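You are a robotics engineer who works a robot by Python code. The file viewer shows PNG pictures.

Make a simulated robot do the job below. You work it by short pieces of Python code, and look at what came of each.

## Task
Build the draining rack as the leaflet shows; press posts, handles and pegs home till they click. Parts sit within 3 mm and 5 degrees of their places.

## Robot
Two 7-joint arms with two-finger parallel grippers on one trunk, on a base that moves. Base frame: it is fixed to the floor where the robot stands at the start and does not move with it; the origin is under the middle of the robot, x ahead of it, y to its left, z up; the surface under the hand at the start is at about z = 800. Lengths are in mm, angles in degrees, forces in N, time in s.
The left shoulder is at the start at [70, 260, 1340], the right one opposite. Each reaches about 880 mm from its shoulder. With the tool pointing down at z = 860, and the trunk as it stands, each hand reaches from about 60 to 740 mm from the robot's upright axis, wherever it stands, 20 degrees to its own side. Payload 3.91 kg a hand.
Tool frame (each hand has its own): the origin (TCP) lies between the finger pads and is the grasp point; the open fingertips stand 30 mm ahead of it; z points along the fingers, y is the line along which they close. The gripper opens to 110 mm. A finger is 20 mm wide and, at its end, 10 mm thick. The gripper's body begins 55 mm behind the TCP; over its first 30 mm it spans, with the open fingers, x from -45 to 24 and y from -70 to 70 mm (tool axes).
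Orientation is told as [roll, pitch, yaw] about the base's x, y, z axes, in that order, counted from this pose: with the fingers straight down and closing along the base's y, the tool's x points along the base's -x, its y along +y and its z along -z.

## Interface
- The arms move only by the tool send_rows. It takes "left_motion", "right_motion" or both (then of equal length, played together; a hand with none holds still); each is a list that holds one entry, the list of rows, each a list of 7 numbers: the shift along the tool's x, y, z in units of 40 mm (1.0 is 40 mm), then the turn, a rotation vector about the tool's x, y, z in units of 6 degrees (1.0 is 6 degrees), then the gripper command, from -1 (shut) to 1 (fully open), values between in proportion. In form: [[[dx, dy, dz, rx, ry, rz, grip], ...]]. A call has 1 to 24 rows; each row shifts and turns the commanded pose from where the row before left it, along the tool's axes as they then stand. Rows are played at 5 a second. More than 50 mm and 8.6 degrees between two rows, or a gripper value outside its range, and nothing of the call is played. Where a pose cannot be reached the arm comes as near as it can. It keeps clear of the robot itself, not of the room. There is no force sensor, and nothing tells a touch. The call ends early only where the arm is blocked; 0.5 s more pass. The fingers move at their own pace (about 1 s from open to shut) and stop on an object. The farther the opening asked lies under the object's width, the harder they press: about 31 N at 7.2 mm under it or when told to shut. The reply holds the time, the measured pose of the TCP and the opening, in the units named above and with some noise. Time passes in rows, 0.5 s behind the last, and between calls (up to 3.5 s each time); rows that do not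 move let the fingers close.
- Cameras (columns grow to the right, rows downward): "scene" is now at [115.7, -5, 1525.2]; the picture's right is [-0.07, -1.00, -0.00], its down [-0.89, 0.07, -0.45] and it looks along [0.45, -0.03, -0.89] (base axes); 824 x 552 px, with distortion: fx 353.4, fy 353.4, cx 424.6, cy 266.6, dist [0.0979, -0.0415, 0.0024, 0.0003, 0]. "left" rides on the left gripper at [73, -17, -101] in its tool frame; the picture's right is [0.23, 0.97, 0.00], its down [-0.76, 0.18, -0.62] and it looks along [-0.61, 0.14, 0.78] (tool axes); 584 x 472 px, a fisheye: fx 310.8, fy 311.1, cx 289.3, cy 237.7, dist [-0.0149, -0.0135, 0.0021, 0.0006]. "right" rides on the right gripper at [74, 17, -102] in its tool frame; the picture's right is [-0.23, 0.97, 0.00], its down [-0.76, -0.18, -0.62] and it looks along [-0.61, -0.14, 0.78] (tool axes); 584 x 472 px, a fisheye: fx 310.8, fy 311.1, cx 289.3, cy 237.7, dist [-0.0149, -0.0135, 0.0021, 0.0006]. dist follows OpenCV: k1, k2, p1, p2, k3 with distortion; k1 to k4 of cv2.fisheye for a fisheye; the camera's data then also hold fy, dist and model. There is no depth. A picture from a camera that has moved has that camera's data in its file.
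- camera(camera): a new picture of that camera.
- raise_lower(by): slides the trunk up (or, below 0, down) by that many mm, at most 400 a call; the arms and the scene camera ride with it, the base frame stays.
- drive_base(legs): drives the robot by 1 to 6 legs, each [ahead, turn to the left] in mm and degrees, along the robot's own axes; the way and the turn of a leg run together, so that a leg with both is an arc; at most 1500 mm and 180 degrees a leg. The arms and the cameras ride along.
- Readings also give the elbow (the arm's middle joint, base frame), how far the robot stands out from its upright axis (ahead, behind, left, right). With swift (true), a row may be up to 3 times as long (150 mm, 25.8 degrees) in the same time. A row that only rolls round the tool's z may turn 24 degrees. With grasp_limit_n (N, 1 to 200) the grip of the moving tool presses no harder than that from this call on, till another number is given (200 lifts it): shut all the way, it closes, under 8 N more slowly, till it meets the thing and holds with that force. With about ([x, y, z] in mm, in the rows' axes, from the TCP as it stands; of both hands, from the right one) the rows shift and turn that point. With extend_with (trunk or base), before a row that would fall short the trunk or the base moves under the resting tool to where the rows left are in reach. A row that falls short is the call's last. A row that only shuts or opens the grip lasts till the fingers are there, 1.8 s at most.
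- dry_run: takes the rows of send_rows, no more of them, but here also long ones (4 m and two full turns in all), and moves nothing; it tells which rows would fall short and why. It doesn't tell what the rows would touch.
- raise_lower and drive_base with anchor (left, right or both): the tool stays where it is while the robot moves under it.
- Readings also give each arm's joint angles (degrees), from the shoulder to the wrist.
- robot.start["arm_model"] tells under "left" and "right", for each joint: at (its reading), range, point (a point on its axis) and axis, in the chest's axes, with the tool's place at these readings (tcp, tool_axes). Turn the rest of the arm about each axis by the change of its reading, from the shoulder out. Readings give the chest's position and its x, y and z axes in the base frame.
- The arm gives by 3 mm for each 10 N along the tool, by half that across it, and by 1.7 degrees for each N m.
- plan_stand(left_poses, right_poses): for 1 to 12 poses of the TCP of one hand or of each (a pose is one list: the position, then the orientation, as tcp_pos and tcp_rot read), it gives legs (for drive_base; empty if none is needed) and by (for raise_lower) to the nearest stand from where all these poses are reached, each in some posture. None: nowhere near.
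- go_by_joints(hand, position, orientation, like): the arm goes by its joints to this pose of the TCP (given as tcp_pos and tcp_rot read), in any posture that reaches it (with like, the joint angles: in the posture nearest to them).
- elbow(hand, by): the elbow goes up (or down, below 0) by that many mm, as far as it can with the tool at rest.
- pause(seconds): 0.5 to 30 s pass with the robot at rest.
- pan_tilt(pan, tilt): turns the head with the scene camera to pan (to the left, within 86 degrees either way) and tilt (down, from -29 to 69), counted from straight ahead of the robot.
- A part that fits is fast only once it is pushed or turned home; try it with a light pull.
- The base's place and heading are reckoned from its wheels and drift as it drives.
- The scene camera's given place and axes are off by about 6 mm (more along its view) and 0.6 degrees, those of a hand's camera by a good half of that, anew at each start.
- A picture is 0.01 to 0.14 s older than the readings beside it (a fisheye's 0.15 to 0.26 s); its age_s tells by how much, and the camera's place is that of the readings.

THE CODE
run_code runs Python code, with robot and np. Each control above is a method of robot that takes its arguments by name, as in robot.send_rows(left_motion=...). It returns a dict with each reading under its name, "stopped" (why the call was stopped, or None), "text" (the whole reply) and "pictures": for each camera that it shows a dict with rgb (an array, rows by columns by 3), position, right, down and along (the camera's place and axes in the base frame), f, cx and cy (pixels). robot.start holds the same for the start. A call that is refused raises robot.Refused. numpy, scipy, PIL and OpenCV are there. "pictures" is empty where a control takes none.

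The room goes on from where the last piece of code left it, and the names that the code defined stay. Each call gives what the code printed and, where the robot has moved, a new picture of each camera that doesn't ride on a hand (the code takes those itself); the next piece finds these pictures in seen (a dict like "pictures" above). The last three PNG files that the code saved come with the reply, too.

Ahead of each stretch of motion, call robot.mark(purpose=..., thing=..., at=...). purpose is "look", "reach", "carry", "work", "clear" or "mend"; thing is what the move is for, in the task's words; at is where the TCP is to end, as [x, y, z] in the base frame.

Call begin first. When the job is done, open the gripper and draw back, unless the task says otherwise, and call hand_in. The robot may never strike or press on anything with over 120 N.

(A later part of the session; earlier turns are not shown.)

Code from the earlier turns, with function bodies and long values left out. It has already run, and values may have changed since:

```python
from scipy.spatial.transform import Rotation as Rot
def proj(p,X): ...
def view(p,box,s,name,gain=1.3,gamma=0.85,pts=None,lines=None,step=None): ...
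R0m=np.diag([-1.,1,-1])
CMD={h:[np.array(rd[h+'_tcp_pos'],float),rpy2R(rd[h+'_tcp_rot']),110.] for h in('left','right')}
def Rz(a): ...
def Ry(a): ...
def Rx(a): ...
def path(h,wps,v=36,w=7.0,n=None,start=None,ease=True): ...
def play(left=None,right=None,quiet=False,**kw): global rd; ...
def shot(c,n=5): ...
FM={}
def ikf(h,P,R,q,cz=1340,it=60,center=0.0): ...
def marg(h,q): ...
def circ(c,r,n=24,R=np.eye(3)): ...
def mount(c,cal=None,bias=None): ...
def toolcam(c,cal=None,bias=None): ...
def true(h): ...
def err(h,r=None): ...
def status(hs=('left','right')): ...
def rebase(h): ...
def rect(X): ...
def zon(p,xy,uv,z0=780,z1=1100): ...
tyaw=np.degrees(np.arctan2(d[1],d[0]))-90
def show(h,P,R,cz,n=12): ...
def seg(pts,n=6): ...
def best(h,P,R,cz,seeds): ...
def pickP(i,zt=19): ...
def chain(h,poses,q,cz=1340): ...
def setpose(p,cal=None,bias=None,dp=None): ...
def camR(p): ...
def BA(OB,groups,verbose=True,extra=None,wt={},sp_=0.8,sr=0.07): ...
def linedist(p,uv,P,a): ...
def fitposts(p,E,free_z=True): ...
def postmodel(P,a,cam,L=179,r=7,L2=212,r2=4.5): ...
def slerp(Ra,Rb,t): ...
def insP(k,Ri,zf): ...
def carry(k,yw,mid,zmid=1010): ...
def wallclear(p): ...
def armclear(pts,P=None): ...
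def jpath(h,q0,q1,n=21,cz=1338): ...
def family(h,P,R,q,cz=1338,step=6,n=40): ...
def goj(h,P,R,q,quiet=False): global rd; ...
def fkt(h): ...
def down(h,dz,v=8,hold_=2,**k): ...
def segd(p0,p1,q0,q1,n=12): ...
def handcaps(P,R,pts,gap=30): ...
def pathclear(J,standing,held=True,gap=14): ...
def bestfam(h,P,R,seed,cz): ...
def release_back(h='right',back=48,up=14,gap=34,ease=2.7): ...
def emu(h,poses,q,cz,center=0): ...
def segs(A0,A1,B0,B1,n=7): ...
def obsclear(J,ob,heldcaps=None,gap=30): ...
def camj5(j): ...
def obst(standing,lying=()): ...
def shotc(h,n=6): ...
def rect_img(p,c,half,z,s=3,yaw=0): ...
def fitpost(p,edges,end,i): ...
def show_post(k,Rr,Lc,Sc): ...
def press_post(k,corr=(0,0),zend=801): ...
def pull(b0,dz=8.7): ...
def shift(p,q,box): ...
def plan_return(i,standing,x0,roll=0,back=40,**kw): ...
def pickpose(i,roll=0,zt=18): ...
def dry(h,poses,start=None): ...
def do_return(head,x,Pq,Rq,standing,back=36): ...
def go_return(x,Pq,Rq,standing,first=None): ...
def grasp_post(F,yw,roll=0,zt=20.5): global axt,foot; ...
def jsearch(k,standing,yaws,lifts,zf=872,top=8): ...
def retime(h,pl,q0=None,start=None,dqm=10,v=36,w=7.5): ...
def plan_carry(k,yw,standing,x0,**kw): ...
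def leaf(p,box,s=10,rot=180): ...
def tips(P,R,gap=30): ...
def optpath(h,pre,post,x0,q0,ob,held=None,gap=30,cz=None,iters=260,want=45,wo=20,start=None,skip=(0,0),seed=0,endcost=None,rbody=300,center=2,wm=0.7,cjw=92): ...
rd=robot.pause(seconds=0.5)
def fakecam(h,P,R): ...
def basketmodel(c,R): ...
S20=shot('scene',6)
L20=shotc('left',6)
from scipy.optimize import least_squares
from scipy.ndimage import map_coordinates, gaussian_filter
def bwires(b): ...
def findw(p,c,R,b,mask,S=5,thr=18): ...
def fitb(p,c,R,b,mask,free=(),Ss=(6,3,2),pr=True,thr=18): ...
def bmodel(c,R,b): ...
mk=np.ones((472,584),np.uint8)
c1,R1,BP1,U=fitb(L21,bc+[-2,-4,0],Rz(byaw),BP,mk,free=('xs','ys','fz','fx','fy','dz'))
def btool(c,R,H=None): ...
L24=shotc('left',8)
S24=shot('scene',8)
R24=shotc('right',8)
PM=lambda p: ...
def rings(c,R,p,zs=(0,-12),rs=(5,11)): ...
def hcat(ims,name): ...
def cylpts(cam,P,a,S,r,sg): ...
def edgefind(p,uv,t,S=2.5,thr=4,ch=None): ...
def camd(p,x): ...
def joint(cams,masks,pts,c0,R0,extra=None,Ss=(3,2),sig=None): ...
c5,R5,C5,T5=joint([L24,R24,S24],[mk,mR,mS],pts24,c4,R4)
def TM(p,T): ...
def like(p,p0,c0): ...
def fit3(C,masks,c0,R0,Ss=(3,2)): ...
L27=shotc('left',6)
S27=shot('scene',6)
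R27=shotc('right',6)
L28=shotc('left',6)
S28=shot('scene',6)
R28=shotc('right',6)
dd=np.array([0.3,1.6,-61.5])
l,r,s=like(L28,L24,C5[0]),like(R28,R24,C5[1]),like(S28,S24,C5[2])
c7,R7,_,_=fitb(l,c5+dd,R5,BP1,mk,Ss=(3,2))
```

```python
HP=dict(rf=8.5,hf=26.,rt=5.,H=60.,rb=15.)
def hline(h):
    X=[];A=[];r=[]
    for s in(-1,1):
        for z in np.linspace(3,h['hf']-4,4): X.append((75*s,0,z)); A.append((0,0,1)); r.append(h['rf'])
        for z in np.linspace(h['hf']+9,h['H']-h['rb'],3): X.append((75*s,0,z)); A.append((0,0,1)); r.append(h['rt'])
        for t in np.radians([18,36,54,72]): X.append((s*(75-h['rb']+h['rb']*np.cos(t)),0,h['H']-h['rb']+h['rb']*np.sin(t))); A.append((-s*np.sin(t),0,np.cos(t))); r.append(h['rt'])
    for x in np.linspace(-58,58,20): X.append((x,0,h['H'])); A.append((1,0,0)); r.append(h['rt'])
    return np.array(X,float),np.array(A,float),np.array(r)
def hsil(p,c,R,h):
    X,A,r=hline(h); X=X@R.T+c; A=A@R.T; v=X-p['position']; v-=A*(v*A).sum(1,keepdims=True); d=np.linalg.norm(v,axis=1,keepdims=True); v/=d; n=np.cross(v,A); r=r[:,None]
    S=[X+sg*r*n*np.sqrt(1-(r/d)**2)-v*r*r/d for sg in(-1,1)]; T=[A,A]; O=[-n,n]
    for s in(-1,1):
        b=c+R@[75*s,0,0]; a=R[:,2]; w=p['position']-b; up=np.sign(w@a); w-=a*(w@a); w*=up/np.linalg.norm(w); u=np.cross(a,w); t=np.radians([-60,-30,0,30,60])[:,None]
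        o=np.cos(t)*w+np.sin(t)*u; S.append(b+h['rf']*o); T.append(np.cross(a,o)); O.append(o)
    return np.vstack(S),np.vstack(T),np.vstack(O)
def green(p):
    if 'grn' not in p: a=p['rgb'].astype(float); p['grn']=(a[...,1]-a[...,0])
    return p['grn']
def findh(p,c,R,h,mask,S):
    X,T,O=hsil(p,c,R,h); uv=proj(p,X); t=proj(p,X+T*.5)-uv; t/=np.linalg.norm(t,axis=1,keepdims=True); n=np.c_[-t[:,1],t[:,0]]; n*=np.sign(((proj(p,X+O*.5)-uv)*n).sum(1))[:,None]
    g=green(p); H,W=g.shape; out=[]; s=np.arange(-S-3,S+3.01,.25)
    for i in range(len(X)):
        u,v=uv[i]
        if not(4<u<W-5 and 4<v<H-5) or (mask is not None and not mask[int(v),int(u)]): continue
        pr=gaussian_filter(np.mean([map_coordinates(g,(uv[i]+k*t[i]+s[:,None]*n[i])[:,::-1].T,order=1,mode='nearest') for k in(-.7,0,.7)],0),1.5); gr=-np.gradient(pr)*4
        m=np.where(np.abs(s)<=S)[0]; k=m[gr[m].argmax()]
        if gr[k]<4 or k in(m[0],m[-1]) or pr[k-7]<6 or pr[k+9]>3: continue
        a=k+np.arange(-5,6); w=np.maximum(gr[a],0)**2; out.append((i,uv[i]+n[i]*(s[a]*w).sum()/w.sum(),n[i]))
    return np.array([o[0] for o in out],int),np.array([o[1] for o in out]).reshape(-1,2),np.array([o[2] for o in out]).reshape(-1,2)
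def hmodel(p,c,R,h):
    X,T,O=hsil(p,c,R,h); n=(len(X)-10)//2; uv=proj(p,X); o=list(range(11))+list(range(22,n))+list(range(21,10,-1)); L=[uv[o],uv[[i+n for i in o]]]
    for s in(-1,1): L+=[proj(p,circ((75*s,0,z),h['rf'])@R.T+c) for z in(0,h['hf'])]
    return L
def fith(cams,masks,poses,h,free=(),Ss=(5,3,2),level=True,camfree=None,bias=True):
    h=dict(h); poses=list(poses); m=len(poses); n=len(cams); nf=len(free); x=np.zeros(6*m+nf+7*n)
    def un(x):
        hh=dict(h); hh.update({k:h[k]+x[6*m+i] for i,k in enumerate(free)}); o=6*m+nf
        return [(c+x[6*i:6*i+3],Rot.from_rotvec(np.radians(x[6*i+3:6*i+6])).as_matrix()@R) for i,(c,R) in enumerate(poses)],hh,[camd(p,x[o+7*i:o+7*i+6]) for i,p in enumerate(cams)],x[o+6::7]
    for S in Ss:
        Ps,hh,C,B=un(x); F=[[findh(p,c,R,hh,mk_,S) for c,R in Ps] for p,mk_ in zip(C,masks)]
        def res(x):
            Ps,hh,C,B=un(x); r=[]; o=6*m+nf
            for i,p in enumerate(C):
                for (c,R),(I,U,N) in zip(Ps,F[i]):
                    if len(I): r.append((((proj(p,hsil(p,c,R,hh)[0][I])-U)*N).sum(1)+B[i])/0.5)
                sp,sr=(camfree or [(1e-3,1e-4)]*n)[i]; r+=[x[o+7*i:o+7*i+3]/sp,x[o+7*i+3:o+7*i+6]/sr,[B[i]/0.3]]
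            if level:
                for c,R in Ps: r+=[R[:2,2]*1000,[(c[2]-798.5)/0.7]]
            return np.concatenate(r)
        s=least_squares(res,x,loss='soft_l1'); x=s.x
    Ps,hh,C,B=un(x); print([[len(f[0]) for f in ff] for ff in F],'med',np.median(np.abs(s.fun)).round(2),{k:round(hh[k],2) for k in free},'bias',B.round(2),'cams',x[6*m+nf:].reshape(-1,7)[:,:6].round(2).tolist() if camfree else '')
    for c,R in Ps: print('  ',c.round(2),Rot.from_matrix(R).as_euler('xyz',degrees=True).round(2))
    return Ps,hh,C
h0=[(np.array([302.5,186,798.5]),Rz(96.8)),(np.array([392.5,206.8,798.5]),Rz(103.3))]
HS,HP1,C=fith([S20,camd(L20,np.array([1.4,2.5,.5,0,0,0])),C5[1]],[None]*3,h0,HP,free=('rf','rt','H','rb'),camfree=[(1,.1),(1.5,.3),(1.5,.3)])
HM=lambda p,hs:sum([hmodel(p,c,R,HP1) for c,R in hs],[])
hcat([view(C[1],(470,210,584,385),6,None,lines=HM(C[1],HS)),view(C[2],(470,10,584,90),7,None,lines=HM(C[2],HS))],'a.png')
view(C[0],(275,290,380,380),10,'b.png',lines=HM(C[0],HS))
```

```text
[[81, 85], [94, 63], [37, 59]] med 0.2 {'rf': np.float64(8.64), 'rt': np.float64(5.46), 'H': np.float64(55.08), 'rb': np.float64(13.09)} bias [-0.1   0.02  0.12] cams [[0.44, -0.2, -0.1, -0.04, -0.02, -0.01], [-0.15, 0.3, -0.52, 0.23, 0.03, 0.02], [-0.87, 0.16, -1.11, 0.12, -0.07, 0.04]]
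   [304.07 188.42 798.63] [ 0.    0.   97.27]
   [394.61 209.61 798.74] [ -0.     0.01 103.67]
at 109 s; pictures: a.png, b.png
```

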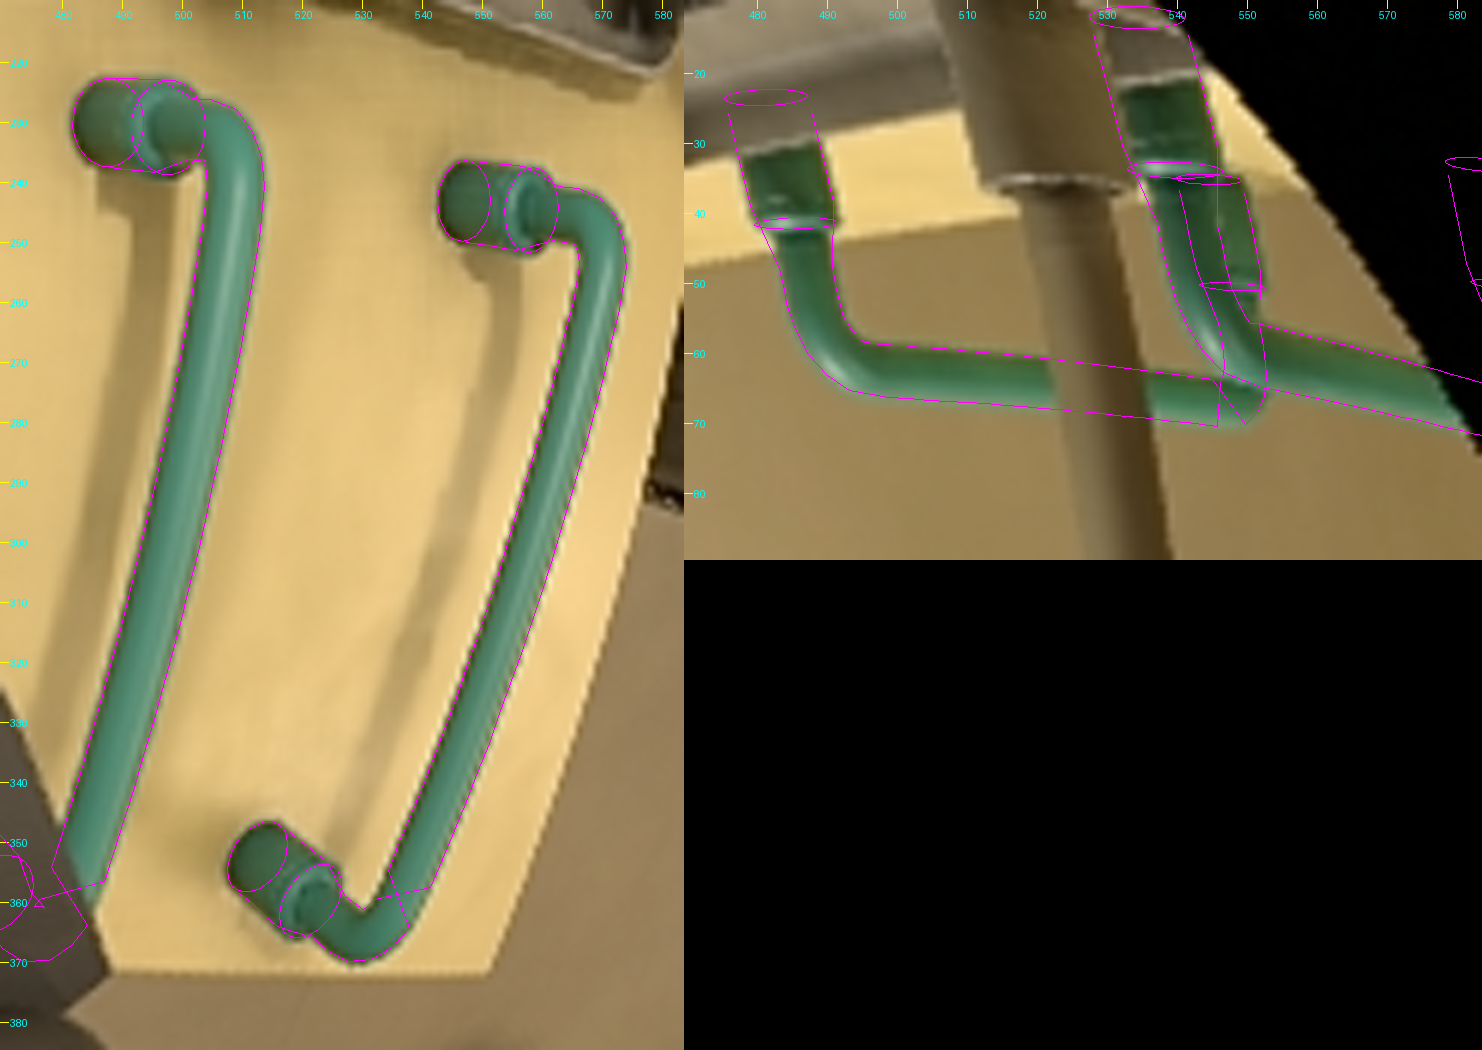

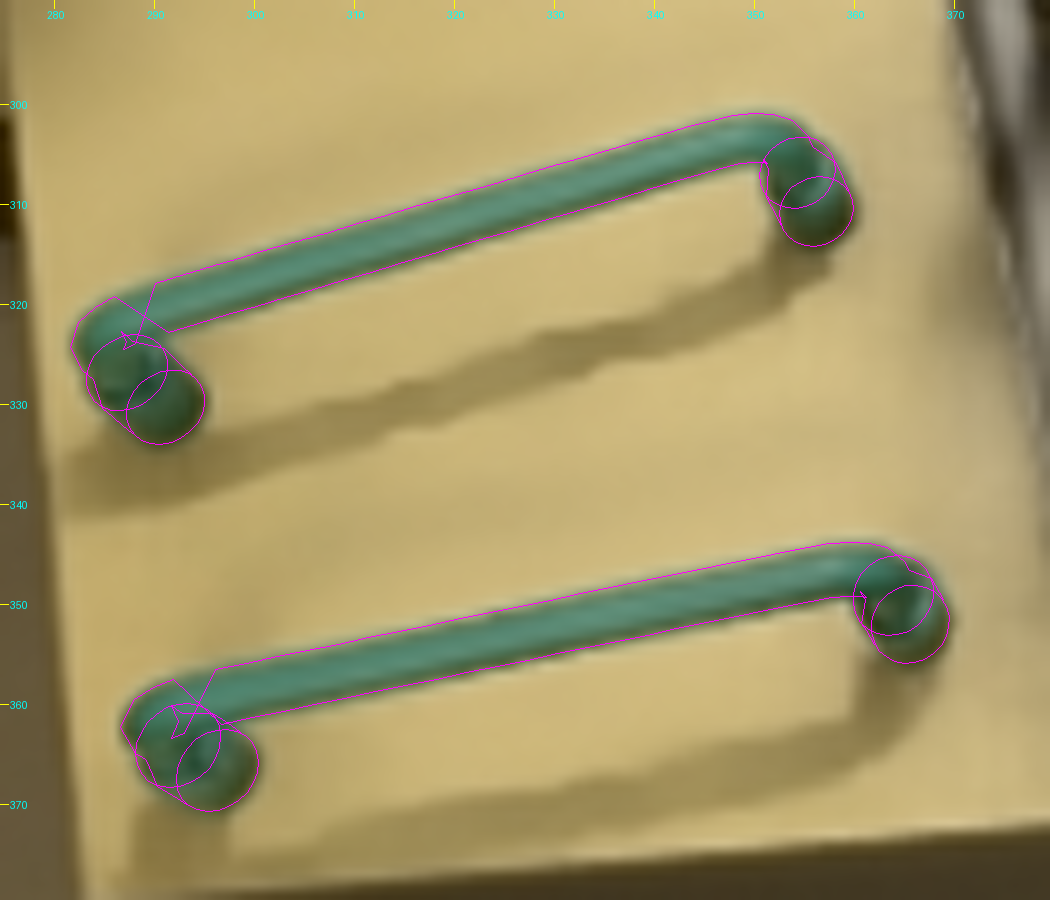

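```python
CZ=1417
ql=np.array(rd['left_joint angles'])
mBC=(T5['tB']+T5['tC'])/2; mAD=(T5['tA']+T5['tD'])/2; print(mBC,mAD,np.degrees(np.arctan2(*(T5['tC']-T5['tB'])[1::-1])),np.degrees(np.arctan2(*(T5['tD']-T5['tA'])[1::-1])))
def Rlh(a,b,fl): return Rx(-a)@Ry(b)@Rz(180*fl)@R0m
def cont(h,P0,R0,q0,P1,R1,n=10):
    q=q0; m=99; e=0
    for t in np.linspace(0,1,n+1)[1:]:
        q,e_,pts=ikf(h,P0+(P1-P0)*t,slerp(R0,R1,t),q,CZ,it=20,center=0); m=min(m,marg(h,q)); e=max(e,e_)
    return q,m,e,pts
P0,R0_=CMD['left'][0]+[0,0,70],CMD['left'][1]
q00=cont('left',CMD['left'][0],R0_,ql,P0,R0_,4)[0]
res=[]
for hi,(c,R) in enumerate(HS):
  for opt in(0,1):
    for fl in(0,1):
      for a in(15,22,30):
        for b in(-15,0,15):
            Rl=Rlh(a,b,fl); Rk=R@Rz(-180*opt)@Rl; Pk=c+[0,0,55]; Rq=Rz(tyaw)@Rl; Pq=np.r_[mBC[:2],1050]
            q1,m1,e1,_=cont('left',P0,R0_,q00,Pk+[0,0,200],Rk,14); q2,m2,e2,pt2=cont('left',Pk+[0,0,200],Rk,q1,Pk,Rk,6)
            q3,m3,e3,_=cont('left',Pk+[0,0,200],Rk,q1,Pq+[0,0,45],Rq,14); q4,m4,e4,pt4=cont('left',Pq+[0,0,45],Rq,q3,Pq,Rq,3)
            if max(e1,e2,e3,e4)<1: res.append((min(m1,m2,m3,m4),hi,opt,fl,a,b,q2.round(0).tolist(),q4.round(0).tolist(),pt4[3].round(0).tolist(),round(np.degrees(Rot.from_matrix(R0_.T@Rk).magnitude()))))
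for r_ in sorted(res,key=lambda r:-r[0])[:30]: print(round(r_[0]),r_[1:])
print(FM['left']['rg'])
```

```text
[ 420.33 -167.26 1016.  ] [ 376.41   58.47 1016.  ] 11.197871129585874 11.264386361911246
14 (1, 1, 1, 30, 0, [67.0, 19.0, -122.0, 70.0, -58.0, 20.0, -113.0], [72.0, -5.0, -95.0, 91.0, -55.0, -24.0, 6.0], [425.0, 197.0, 1300.0], 58)
13 (1, 1, 1, 30, -15, [63.0, 28.0, -116.0, 74.0, -48.0, 20.0, -116.0], [73.0, -9.0, -100.0, 95.0, -59.0, -42.0, 17.0], [421.0, 169.0, 1306.0], 51)
13 (1, 1, 1, 22, 0, [67.0, 22.0, -120.0, 79.0, -55.0, 7.0, -109.0], [77.0, -10.0, -98.0, 86.0, -62.0, -18.0, 11.0], [425.0, 162.0, 1328.0], 52)
12 (0, 1, 1, 30, 0, [64.0, 21.0, -121.0, 88.0, -57.0, 6.0, -106.0], [74.0, -5.0, -97.0, 91.0, -53.0, -23.0, 7.0], [428.0, 196.0, 1308.0], 58)
11 (0, 1, 1, 30, -15, [60.0, 31.0, -116.0, 91.0, -47.0, 7.0, -113.0], [75.0, -10.0, -102.0, 95.0, -58.0, -41.0, 19.0], [423.0, 166.0, 1314.0], 52)
11 (0, 1, 1, 22, 0, [64.0, 23.0, -121.0, 95.0, -55.0, -6.0, -102.0], [78.0, -11.0, -100.0, 86.0, -60.0, -17.0, 13.0], [427.0, 160.0, 1336.0], 52)
9 (0, 1, 1, 22, 15, [66.0, 11.0, -127.0, 89.0, -65.0, -2.0, -94.0], [76.0, -9.0, -97.0, 76.0, -60.0, 1.0, 2.0], [427.0, 169.0, 1326.0], 62)
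9 (0, 1, 1, 30, 15, [66.0, 10.0, -128.0, 82.0, -66.0, 8.0, -101.0], [72.0, -4.0, -94.0, 82.0, -54.0, -3.0, -3.0], [426.0, 202.0, 1300.0], 67)
8 (0, 1, 1, 15, 15, [66.0, 11.0, -127.0, 94.0, -65.0, -11.0, -88.0], [79.0, -14.0, -99.0, 70.0, -64.0, 6.0, 4.0], [421.0, 137.0, 1344.0], 58)
8 (1, 1, 1, 22, -15, [63.0, 32.0, -114.0, 83.0, -45.0, 8.0, -115.0], [78.0, -15.0, -102.0, 90.0, -67.0, -35.0, 24.0], [418.0, 132.0, 1335.0], 44)
8 (1, 1, 1, 15, 0, [67.0, 24.0, -119.0, 85.0, -54.0, -3.0, -105.0], [80.0, -15.0, -100.0, 80.0, -67.0, -13.0, 14.0], [420.0, 130.0, 1347.0], 47)
7 (0, 1, 1, 22, -15, [59.0, 34.0, -115.0, 98.0, -44.0, -4.0, -113.0], [79.0, -16.0, -104.0, 90.0, -65.0, -33.0, 25.0], [419.0, 130.0, 1343.0], 44)
7 (0, 1, 1, 15, 0, [63.0, 24.0, -121.0, 100.0, -55.0, -16.0, -99.0], [81.0, -16.0, -102.0, 80.0, -64.0, -11.0, 15.0], [420.0, 129.0, 1356.0], 47)
6 (1, 1, 1, 15, 15, [69.0, 12.0, -126.0, 77.0, -64.0, 0.0, -99.0], [78.0, -14.0, -97.0, 69.0, -67.0, 4.0, 2.0], [420.0, 137.0, 1337.0], 58)
6 (1, 1, 1, 22, 15, [69.0, 10.0, -127.0, 71.0, -65.0, 10.0, -106.0], [75.0, -9.0, -94.0, 76.0, -62.0, -1.0, 0.0], [425.0, 169.0, 1317.0], 62)
6 (1, 0, 0, 15, 0, [64.0, 25.0, -124.0, 102.0, -48.0, -46.0, -94.0], [87.0, -17.0, -111.0, 82.0, -56.0, -6.0, -160.0], [421.0, 120.0, 1387.0], 34)
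5 (1, 1, 1, 30, 15, [68.0, 7.0, -130.0, 61.0, -67.0, 22.0, -114.0], [70.0, -4.0, -91.0, 81.0, -57.0, -5.0, -4.0], [423.0, 202.0, 1291.0], 67)
3 (1, 0, 0, 22, 0, [65.0, 22.0, -129.0, 103.0, -46.0, -55.0, -90.0], [84.0, -12.0, -108.0, 87.0, -52.0, -13.0, -162.0], [430.0, 152.0, 1369.0], 34)
3 (1, 1, 1, 15, -15, [63.0, 34.0, -114.0, 89.0, -42.0, -2.0, -114.0], [81.0, -20.0, -104.0, 84.0, -71.0, -28.0, 26.0], [409.0, 103.0, 1353.0], 38)
3 (1, 0, 0, 15, 15, [53.0, 40.0, -112.0, 105.0, -23.0, -43.0, -130.0], [85.0, -15.0, -109.0, 73.0, -54.0, 12.0, -169.0], [425.0, 132.0, 1375.0], 19)
3 (0, 1, 1, 15, -15, [58.0, 36.0, -115.0, 102.0, -42.0, -14.0, -114.0], [82.0, -20.0, -106.0, 85.0, -69.0, -26.0, 27.0], [410.0, 100.0, 1362.0], 38)
0 (0, 0, 0, 15, -15, [65.0, -1.0, -142.0, 106.0, -71.0, -42.0, -51.0], [89.0, -23.0, -114.0, 87.0, -61.0, -20.0, -148.0], [407.0, 86.0, 1398.0], 47)
0 (0, 0, 0, 22, -15, [64.0, -7.0, -147.0, 105.0, -77.0, -46.0, -37.0], [92.0, -21.0, -120.0, 93.0, -50.0, -24.0, -144.0], [413.0, 98.0, 1415.0], 47)
0 (1, 0, 0, 15, -15, [68.0, 9.0, -132.0, 94.0, -67.0, -36.0, -71.0], [89.0, -23.0, -114.0, 87.0, -61.0, -20.0, -148.0], [407.0, 86.0, 1398.0], 49)
0 (1, 0, 0, 22, -15, [69.0, 4.0, -139.0, 95.0, -67.0, -40.0, -59.0], [89.0, -20.0, -116.0, 92.0, -54.0, -26.0, -147.0], [417.0, 107.0, 1399.0], 49)
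0 (1, 0, 0, 22, 15, [48.0, 41.0, -110.0, 106.0, -11.0, -51.0, -142.0], [82.0, -10.0, -106.0, 79.0, -50.0, 7.0, -172.0], [432.0, 164.0, 1358.0], 19)
0 (1, 0, 0, 30, -15, [68.0, -3.0, -147.0, 95.0, -71.0, -44.0, -45.0], [90.0, -17.0, -120.0, 97.0, -42.0, -33.0, -147.0], [425.0, 127.0, 1400.0], 50)
0 (1, 0, 0, 30, 0, [69.0, 11.0, -144.0, 104.0, -47.0, -61.0, -71.0], [83.0, -8.0, -110.0, 93.0, -42.0, -18.0, -165.0], [437.0, 181.0, 1360.0], 36)
0 (1, 0, 0, 30, 15, [39.0, 43.0, -106.0, 107.0, 11.0, -56.0, -166.0], [83.0, -6.0, -111.0, 85.0, -37.0, 4.0, -172.0], [438.0, 191.0, 1359.0], 22)
[[ -66.  170.]
 [ -23.  147.]
 [-147.  147.]
 [   2.  144.]
 [ -84.   84.]
 [-115.  115.]
 [-172.  172.]]
at 109 s; pictures: none, as the robot has not moved
```

```python
cB=np.array([398.3,-54.4,995.3]); RB=Rz(11.23)
def hcaps(c,R): return [(c+R@[-70,0,55],c+R@[70,0,55],6)]+[(c+R@[75*s,0,8],c+R@[75*s,0,50],9) for s in(-1,1)]
def OB_(extra=()):
    o=obst('ABCD')+[(np.array([632,18,800.]),np.array([632,18,860.]),45)]
    for s in(-1,1): o+=[(cB+RB@[75*s,-115,-6],cB+RB@[75*s,115,-6],4),(cB+RB@[-75,115*s,-6],cB+RB@[75,115*s,-6],4),(cB+RB@[-63,103*s,-46],cB+RB@[63,103*s,-46],3),(cB+RB@[63*s,-103,-46],cB+RB@[63*s,103,-46],3)]
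    for x in(-32,0,32): o.append((cB+RB@[x,-103,-46],cB+RB@[x,103,-46],3))
    for s in(-1,1):
        for t in(-1,1): o.append((cB+RB@[75*s,115*t,-6],cB+RB@[75*s,115*t,-5],11))
    for e in extra: o+=e
    return o
def handcaps(P,R,pts,gap=30):
    T=lambda v:P+R@np.array(v,float); g=gap/2+8; sy=17 if HAND=='right' else -17
    return [(T([0,-g,22]),T([0,-g,-50]),11),(T([0,g,22]),T([0,g,-50]),11),(T([-10,-45,-82]),T([-10,45,-82]),34),(T([0,0,-100]),pts[5],45),(T([75,sy,-110]),T([50,sy*.6,-125]),28),(pts[5],pts[4],58),(pts[4],pts[3],62)]
HAND='left'
Rl1=Rlh(22,0,1); c,R=HS[1]; Rk=R@Rz(-180)@Rl1; Pk=c+[0,0,55.1]-Rk[:,2]*4
Ps,Rs_=CMD['left'][:2]; Ps=Ps-[0,0,1.5]; wu=RB@[-0.287,0,0.958]
hov=Pk-Rk[:,2]*20+[0,0,45]
pl=path('left',[(Ps+wu*45,Rs_,26),(Ps+[0,40,92],Rs_,30),(np.array([385,120,1070.]),slerp(Rs_,Rk,.6),34),(hov+[0,0,70],Rk,36),(hov,Rk,36)],start=[Ps,Rs_,26],v=36)
pl=retime('left',pl,start=[Ps,Rs_,26],dqm=11)
J=emu('left',pl,ql,CZ); ob=OB_([hcaps(*HS[0]),hcaps(*HS[1])]); oc=obsclear(J,ob,None,30)
for j,o in zip(J,oc): print(j[0].round(0),j[3].round(0),round(j[4],1),round(marg('left',j[3])),j[2][3].round(0),round(o),round(camj5(j)))
dry('left',pl)
```

```text
[320. -69. 998.] [  69.   -1. -118.  119.  -46.  -63.  -76.] 0.0 22 [ 418.  228. 1270.] 6 155
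[ 314.  -70. 1013.] [  70.   -3. -115.  122.  -57.  -63.  -65.] 0.0 20 [ 420.  213. 1278.] 7 149
[ 313.  -69. 1031.] [  73.   -5. -114.  124.  -67.  -62.  -54.] 0.0 17 [ 423.  197. 1293.] 18 143
[ 316.  -58. 1057.] [  77.   -7. -112.  129.  -74.  -60.  -43.] 0.0 10 [ 430.  188. 1321.] 33 138
[ 323.  -33. 1076.] [  80.   -3. -112.  134.  -76.  -58.  -40.] 0.0 8 [ 439.  209. 1343.] 48 138
[ 334.   -5. 1077.] [  80.    5. -108.  135.  -71.  -51.  -51.] 0.0 9 [ 442.  266. 1342.] 49 150
[ 347.   26. 1076.] [  80.   14. -104.  134.  -67.  -40.  -60.] 0.0 10 [ 438.  320. 1346.] 36 161
[ 361.   57. 1075.] [  81.   20. -102.  132.  -65.  -30.  -67.] 0.0 12 [ 430.  361. 1353.] 34 169
[ 374.   88. 1073.] [  82.   25. -102.  129.  -65.  -21.  -73.] 0.0 15 [ 421.  393. 1362.] 45 173
[ 385.  118. 1070.] [  83.   29. -102.  124.  -65.  -11.  -77.] 0.0 19 [ 413.  415. 1371.] 50 176
[ 392.  149. 1061.] [  83.   31. -103.  120.  -67.   -4.  -83.] 0.0 17 [ 406.  431. 1372.] 68 177
[ 397.  177. 1043.] [  83.   33. -105.  114.  -67.    0.  -88.] 0.0 17 [ 400.  441. 1366.] 91 177
[ 401.  200. 1019.] [  81.   33. -107.  108.  -68.    4.  -94.] 0.0 16 [ 398.  441. 1356.] 94 176
[403. 212. 988.] [  78.   30. -110.   99.  -69.    8.  -99.] 0.0 15 [ 403.  425. 1339.] 71 174
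[403. 212. 955.] [  75.   29. -111.   94.  -67.    7. -102.] 0.0 17 [ 401.  416. 1317.] 54 175
[403. 212. 932.] [  73.   27. -112.   90.  -65.    6. -104.] 0.0 19 [ 400.  409. 1304.] 37 175
[403. 212. 921.] [  72.   27. -113.   89.  -64.    6. -105.] 0.0 20 [ 399.  405. 1297.] 27 175
every row is in reach
at 109 s; pictures: scene
```

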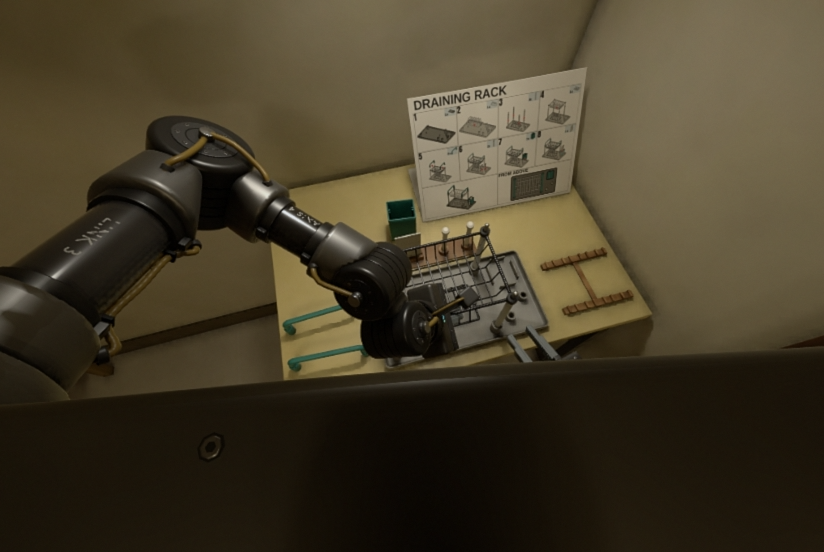

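```python
play(left=[[Ps,Rs_,0]],quiet=True)
robot.mark(purpose='clear',thing='basket',at=(Ps+wu*45).round(1).tolist())
play(left=[[Ps,Rs_,26]])
L29=shotc('left',6); R29=shotc('right',6); l=like(L29,L24,C5[0])
c8,R8_,_,_=fitb(l,c7,R7,BP1,mk,Ss=(4,2)); print('before release (shifted with hand)',c7-[0,0,1.5]); print('ring A shift in right cam',shift(R28,R29,(520,180,552,208)))
robot.mark(purpose='reach',thing='handle',at=Pk.round(1).tolist())
play(left=pl+[pl[-1]])
print('fk-cmd',fkt('left')-CMD['left'][0])
L30=shotc('left',6); R30=shotc('right',6); S30=shot('scene',6)
view(L30,(0,0,584,472),2,'a.png',lines=HM(L30,HS))
hcat([view(R30,b,12,None,gain=1.8) for b in((270,175,330,295),(435,140,480,200),(512,170,557,235))],'b.png')
```

```text
left [326.26 -63.68 984.01] [-21.82  31.09  89.55] gap 26.1 err [ 1.45  4.21 -1.22] [-0.08 -0.24 -0.08] q [69.1, 0.8, -121.0, 117.5, -36.8, -62.8, -84.3] elb [417.7, 240.2, 1267.4]
 t 110.2 chest [-0.2, 0.5, 1416.0] stopped None
n 174 med res 0.14 c [396.97 -55.89 994.05] rpy [ 0.18 -0.29 11.31] {}
before release (shifted with hand) [398.27 -54.33 992.26]
ring A shift in right cam [-0.11 -0.47]
left [404.09 215.83 919.99] [ 21.75  -0.27 103.59] gap 36.0 err [ 0.76  4.09 -1.1 ] [ 0.33 -0.18 -0.07] q [75.4, 25.5, -119.7, 89.7, -58.8, 8.3, -102.5] elb [409.1, 397.8, 1313.6]
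 t 114.2 chest [-0.6, 0.2, 1415.9] stopped None
fk-cmd [ 0.15  1.39 -0.95]
at 114 s; pictures: scene, a.png, b.png
```

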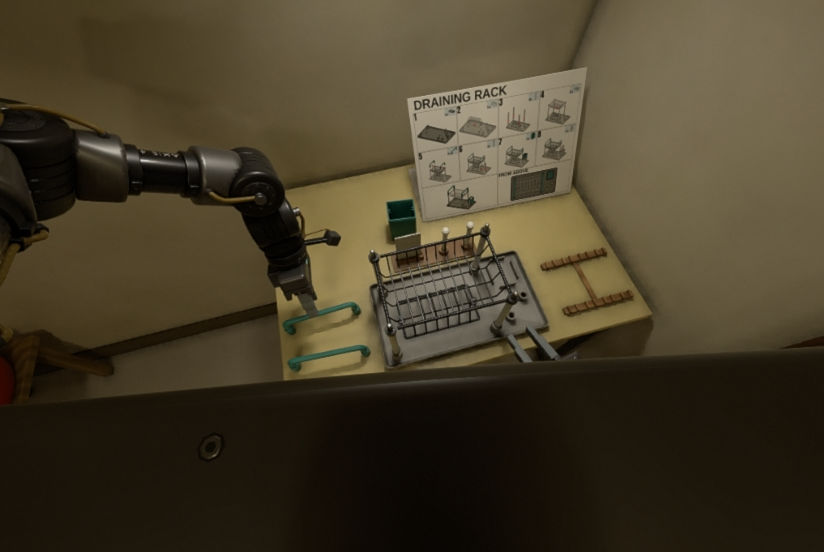

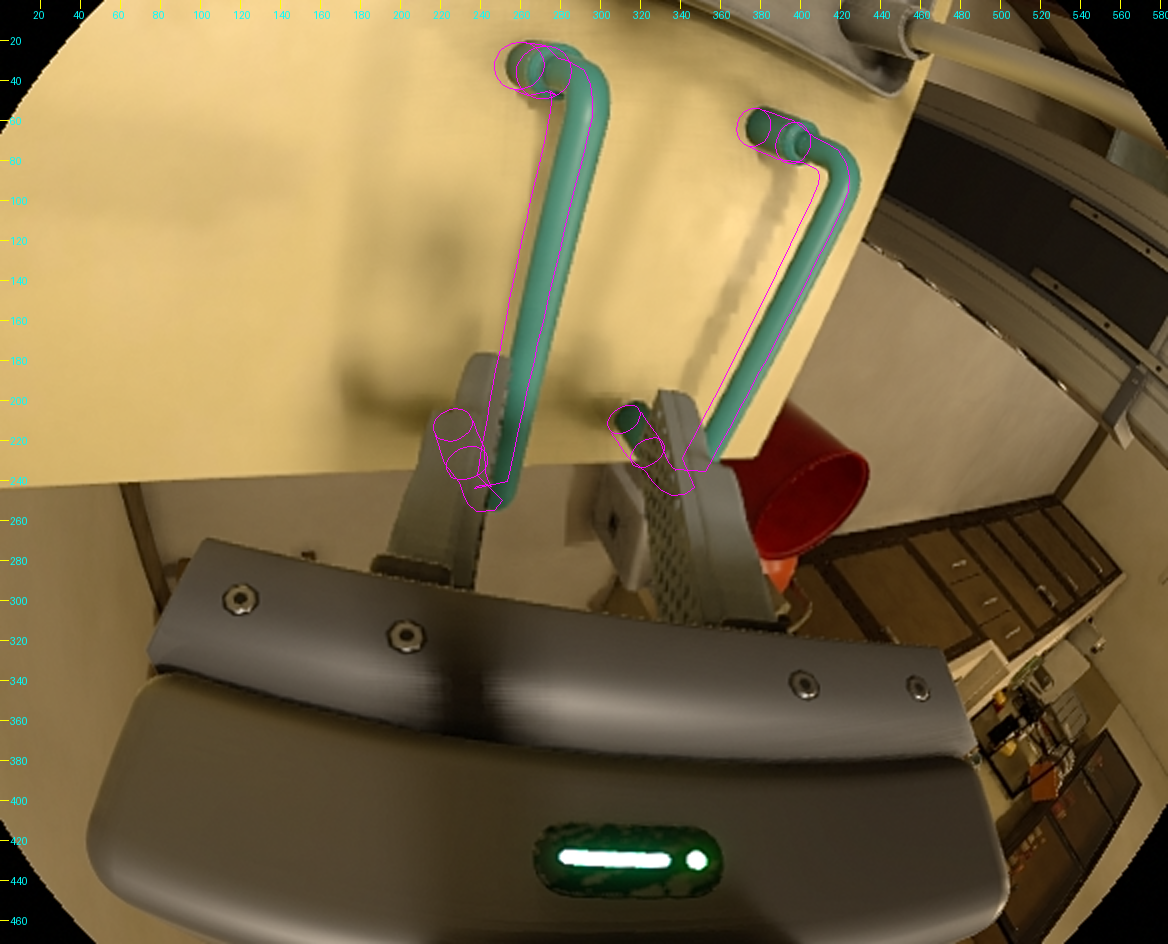

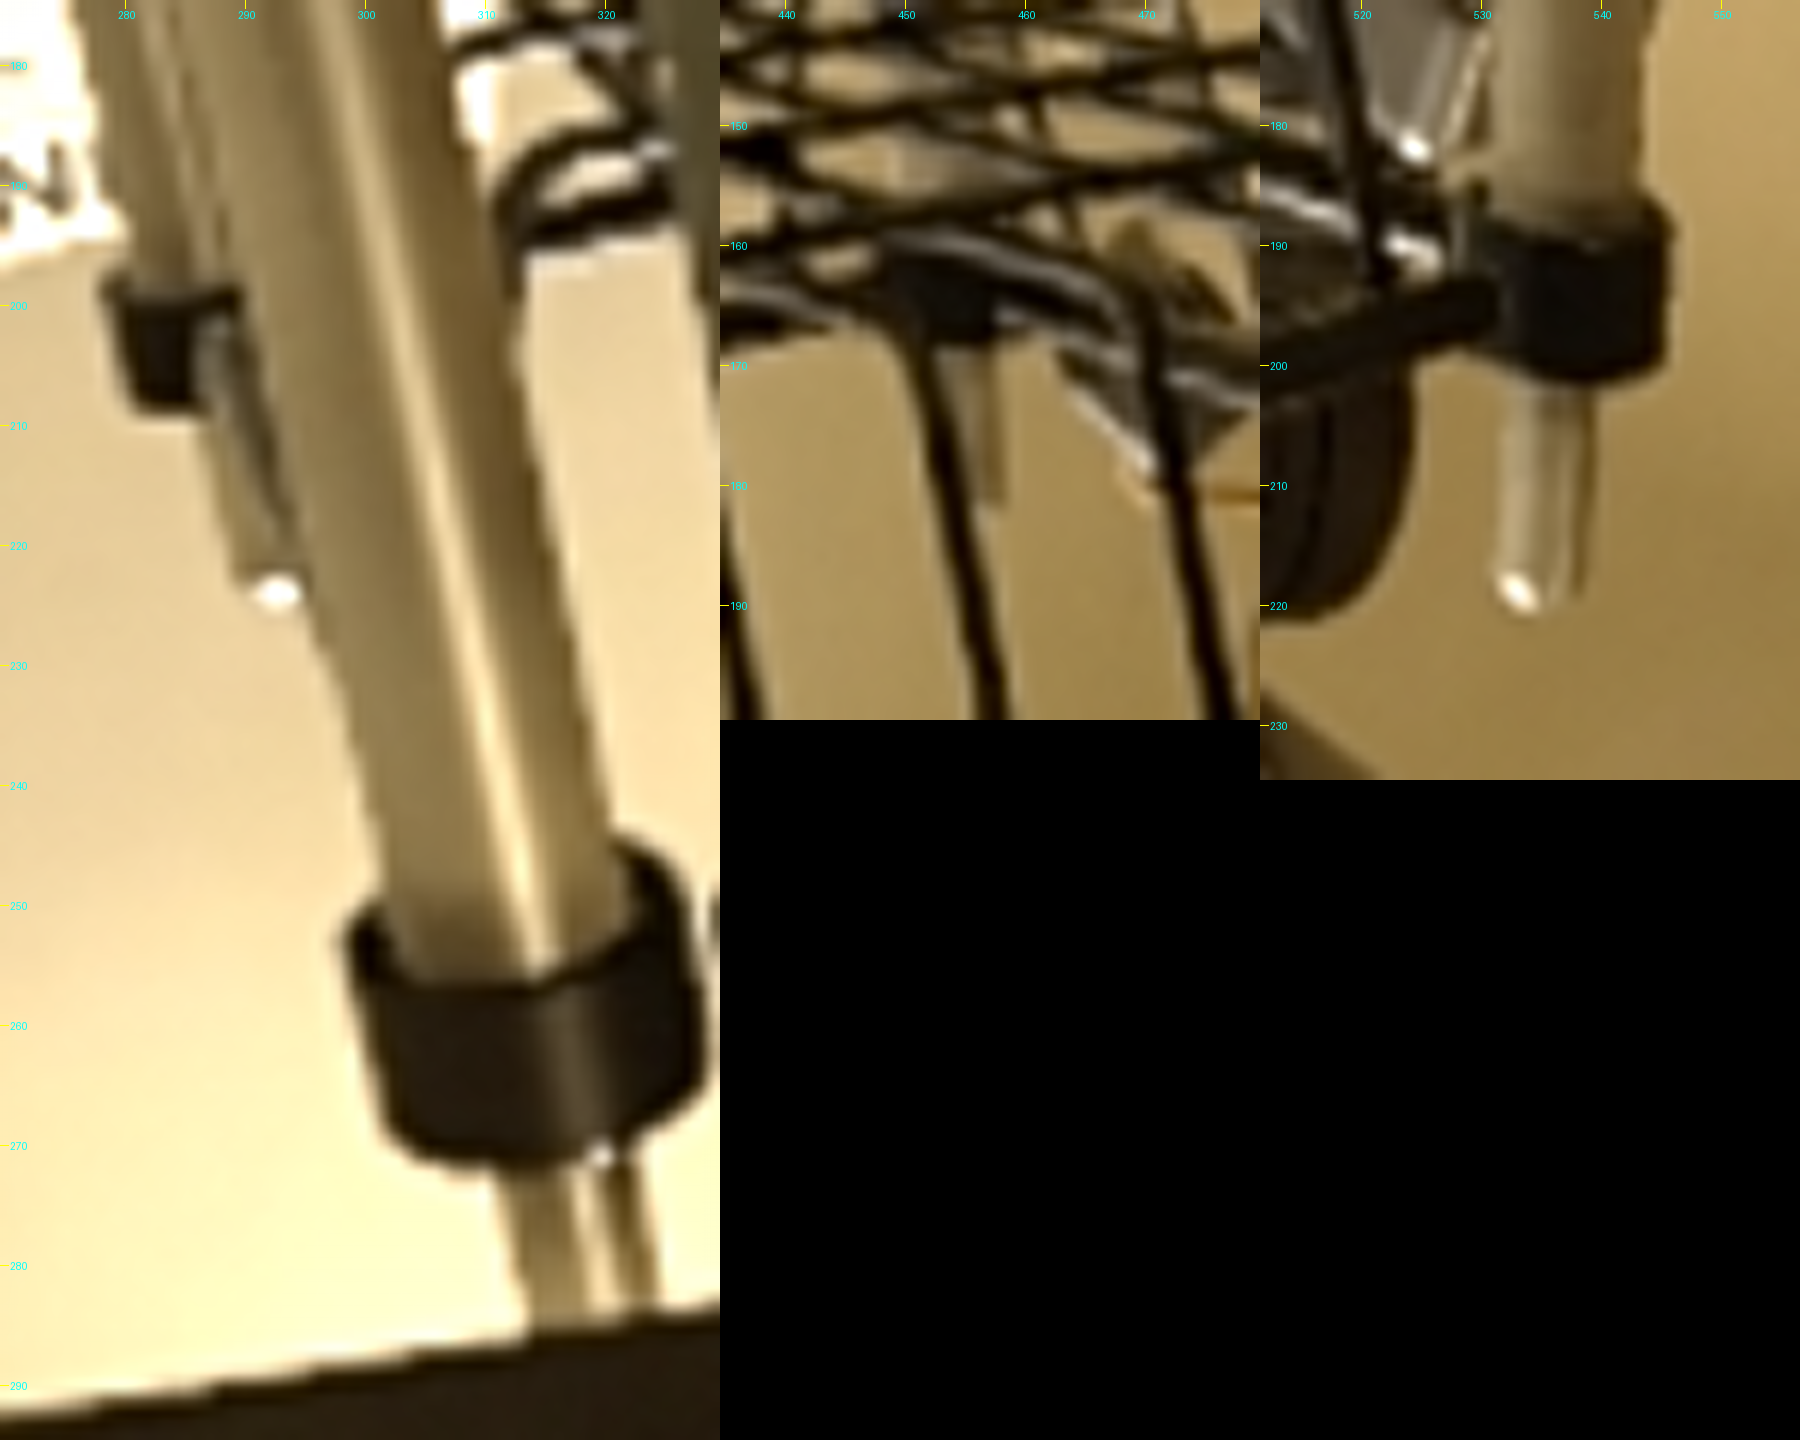

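```python
def camfit_h(p,hs,mask=None,Ss=(8,4,2),sig=(4,.4)):
    x=np.zeros(7)
    for S in Ss:
        F=[findh(camd(p,x),c,R,HP1,mask,S) for c,R in hs]
        def res(x):
            q=camd(p,x); return np.concatenate([(((proj(q,hsil(q,c,R,HP1)[0][I])-U)*N).sum(1)+x[6])/0.5 for (c,R),(I,U,N) in zip(hs,F) if len(I)]+[x[:3]/sig[0],x[3:6]/sig[1],x[6:]/.3])
        s=least_squares(res,x,loss='soft_l1'); x=s.x
    print([len(f[0]) for f in F],'med',np.median(np.abs(s.fun)).round(2),x.round(2)); return x[:6]
def tooltrue(p,x,h='left'):
    P,R=p['tp'],p['tR']; dR=Rot.from_rotvec(np.radians(x[3:6])).as_matrix(); return p['position']+x[:3]+dR@(P-p['position']),dR@R
L30=shotc('left',8)
x=camfit_h(L30,HS); Pt,Rt=tooltrue(L30,x); print('true-cmd',Pt-CMD['left'][0],x[3:])
q=camd(L30,x); view(q,(220,0,450,270),4,'a.png',lines=HM(q,HS))
```

```text
[73, 49] med 0.25 [ 4.13  1.46 -1.22  0.32  0.29  0.03  0.17]
true-cmd [ 3.64  1.91 -0.48] [0.32 0.29 0.03]
at 114 s; pictures: a.png
```

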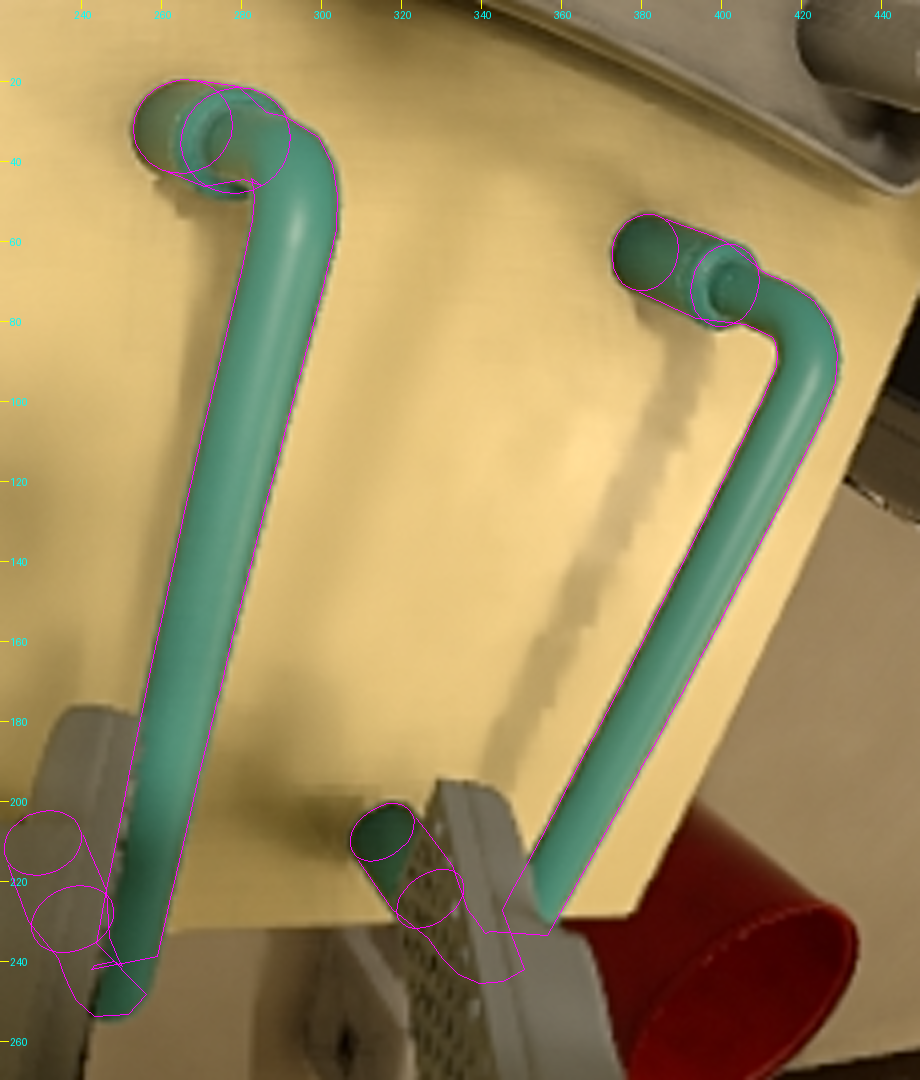

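```python
offL=Pt-CMD['left'][0]
Pg=Pk-offL
pl=path('left',[(Pg-Rk[:,2]*36+[0,0,4],Rk,32),(Pg,Rk,26)],v=20)
play(left=pl+[pl[-1]])
L31=shotc('left',8); x=camfit_h(L31,HS); Pt,Rt=tooltrue(L31,x); print('true-cmd',Pt-CMD['left'][0],x[3:]); c,R=HS[1]
print('bar centre in tool',Rt.T@(c+[0,0,55.1]-Pt),'dir',Rt.T@R[:,0])
q=camd(L31,x); view(q,(150,0,500,330),3,'a.png',lines=HM(q,HS))
```

```text
left [395.08 211.53 856.24] [ 21.92  -0.34 103.72] gap 26.4 err [ 2.66  3.47 -1.78] [0.36 0.01 0.05] q [69.4, 21.8, -123.5, 81.0, -53.1, 8.1, -105.9] elb [401.8, 378.2, 1271.7]
 t 116.1 chest [0.5, -0.7, 1413.7] stopped None
[67, 45] med 0.31 [ 3.87  1.59 -0.1   0.46  0.11  0.06  0.54]
true-cmd [3.63 2.21 0.56] [0.46 0.11 0.06]
bar centre in tool [ 0.33 -0.33  4.98] dir [-1.   -0.    0.01]
at 116 s; pictures: scene, a.png
```

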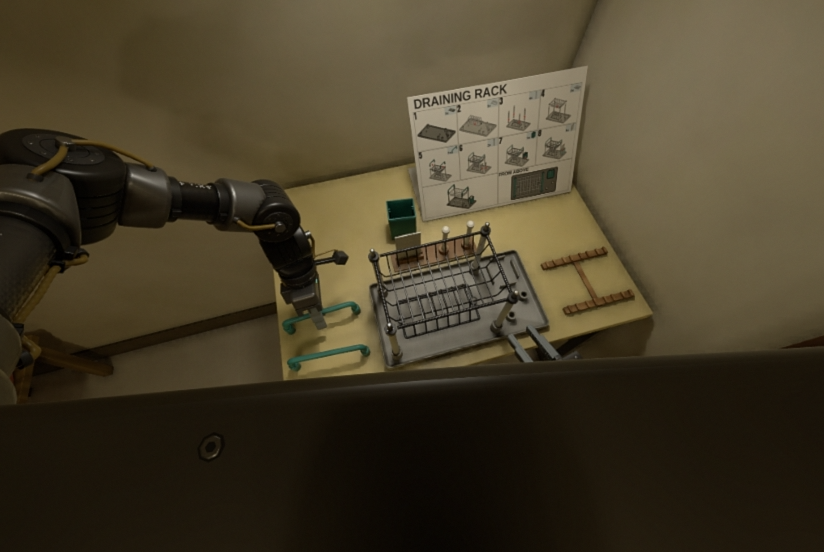

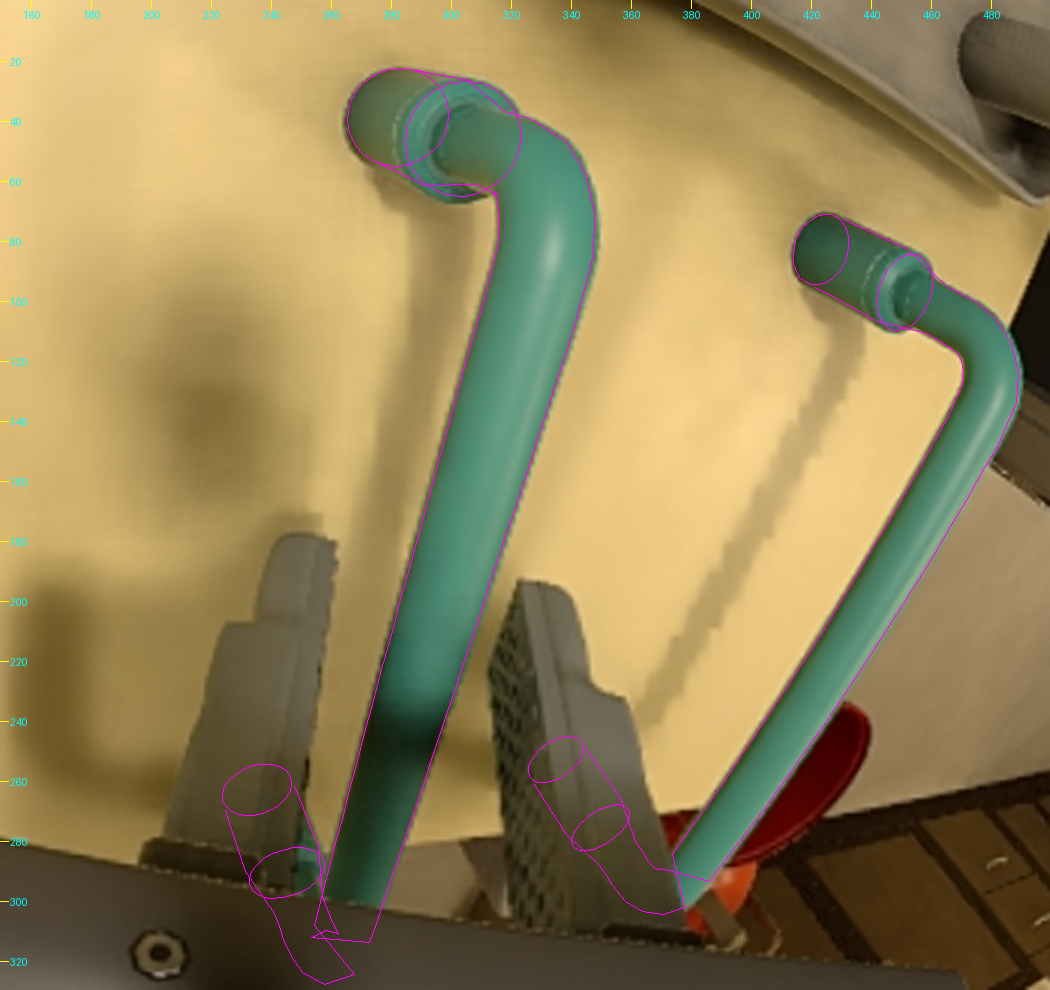

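```python
x30=camfit_h(L30,HS); x31=x.copy()
HP1['hf']=24.5
HS,HP1,C=fith([S20,camd(L20,np.array([1.4,2.5,.5,0,0,0])),C5[1],camd(L30,x30),camd(L31,x31)],[None]*5,HS,HP1,free=('rf','rt','H','rb'),camfree=[(1,.1),(1.5,.3),(1.5,.3),(3,.4),(3,.4)],Ss=(3,2))
l31=C[4]; xx=np.r_[l31['position']-L31['position'],np.degrees(Rot.from_matrix(camR(l31)@camR(L31).T).as_rotvec())]; Pt,Rt=tooltrue(L31,xx); c,R=HS[1]
H0=(Rt.T@(c-Pt),Rt.T@R@Rz(180)); print('before closing',H0[0],Rt.T@(c+[0,0,HP1['H']]-Pt))
play(left=[[Pg,Rk,0]])
L32=shotc('left',8)
print('foot shift',shift(L31,L32,(258,15,330,70)),'bar shift',shift(L31,L32,(280,120,340,180)),'other handle',shift(L31,L32,(405,62,495,130)))
```

```text
[73, 49] med 0.25 [ 4.13  1.46 -1.22  0.32  0.29  0.03  0.17]
[[80, 85], [94, 61], [37, 59], [73, 49], [67, 47]] med 0.19 {'rf': np.float64(8.81), 'rt': np.float64(5.61), 'H': np.float64(55.19), 'rb': np.float64(12.42)} bias [-0.18 -0.1   0.01 -0.03  0.26] cams [[0.37, -0.21, -0.2, -0.04, -0.0, -0.01], [0.02, 0.41, -0.42, 0.19, 0.09, 0.01], [-0.86, 0.12, -0.73, 0.11, -0.0, 0.07], [-0.14, -0.14, 0.32, -0.03, 0.01, -0.03], [-0.14, -0.05, 0.26, -0.06, 0.02, -0.01]]
   [303.79 188.27 798.7 ] [ 0.   -0.02 97.19]
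   [394.31 209.56 798.61] [ -0.01   0.04 103.63]
before closing [  0.61 -21.02  56.43] [ 0.23 -0.32  5.27]
left [395.18 211.52 856.23] [ 21.93  -0.32 103.7 ] gap 10.9 err [ 2.76  3.46 -1.79] [0.34 0.02 0.03] q [69.4, 21.7, -123.5, 81.0, -53.1, 8.1, -105.9] elb [401.8, 378.2, 1271.7]
 t 116.7 chest [0.5, -0.8, 1413.7] stopped None
foot shift [ 0.57 -0.4 ] bar shift [1.7  3.32] other handle [ 0.32 -0.3 ]
at 117 s; pictures: scene
```

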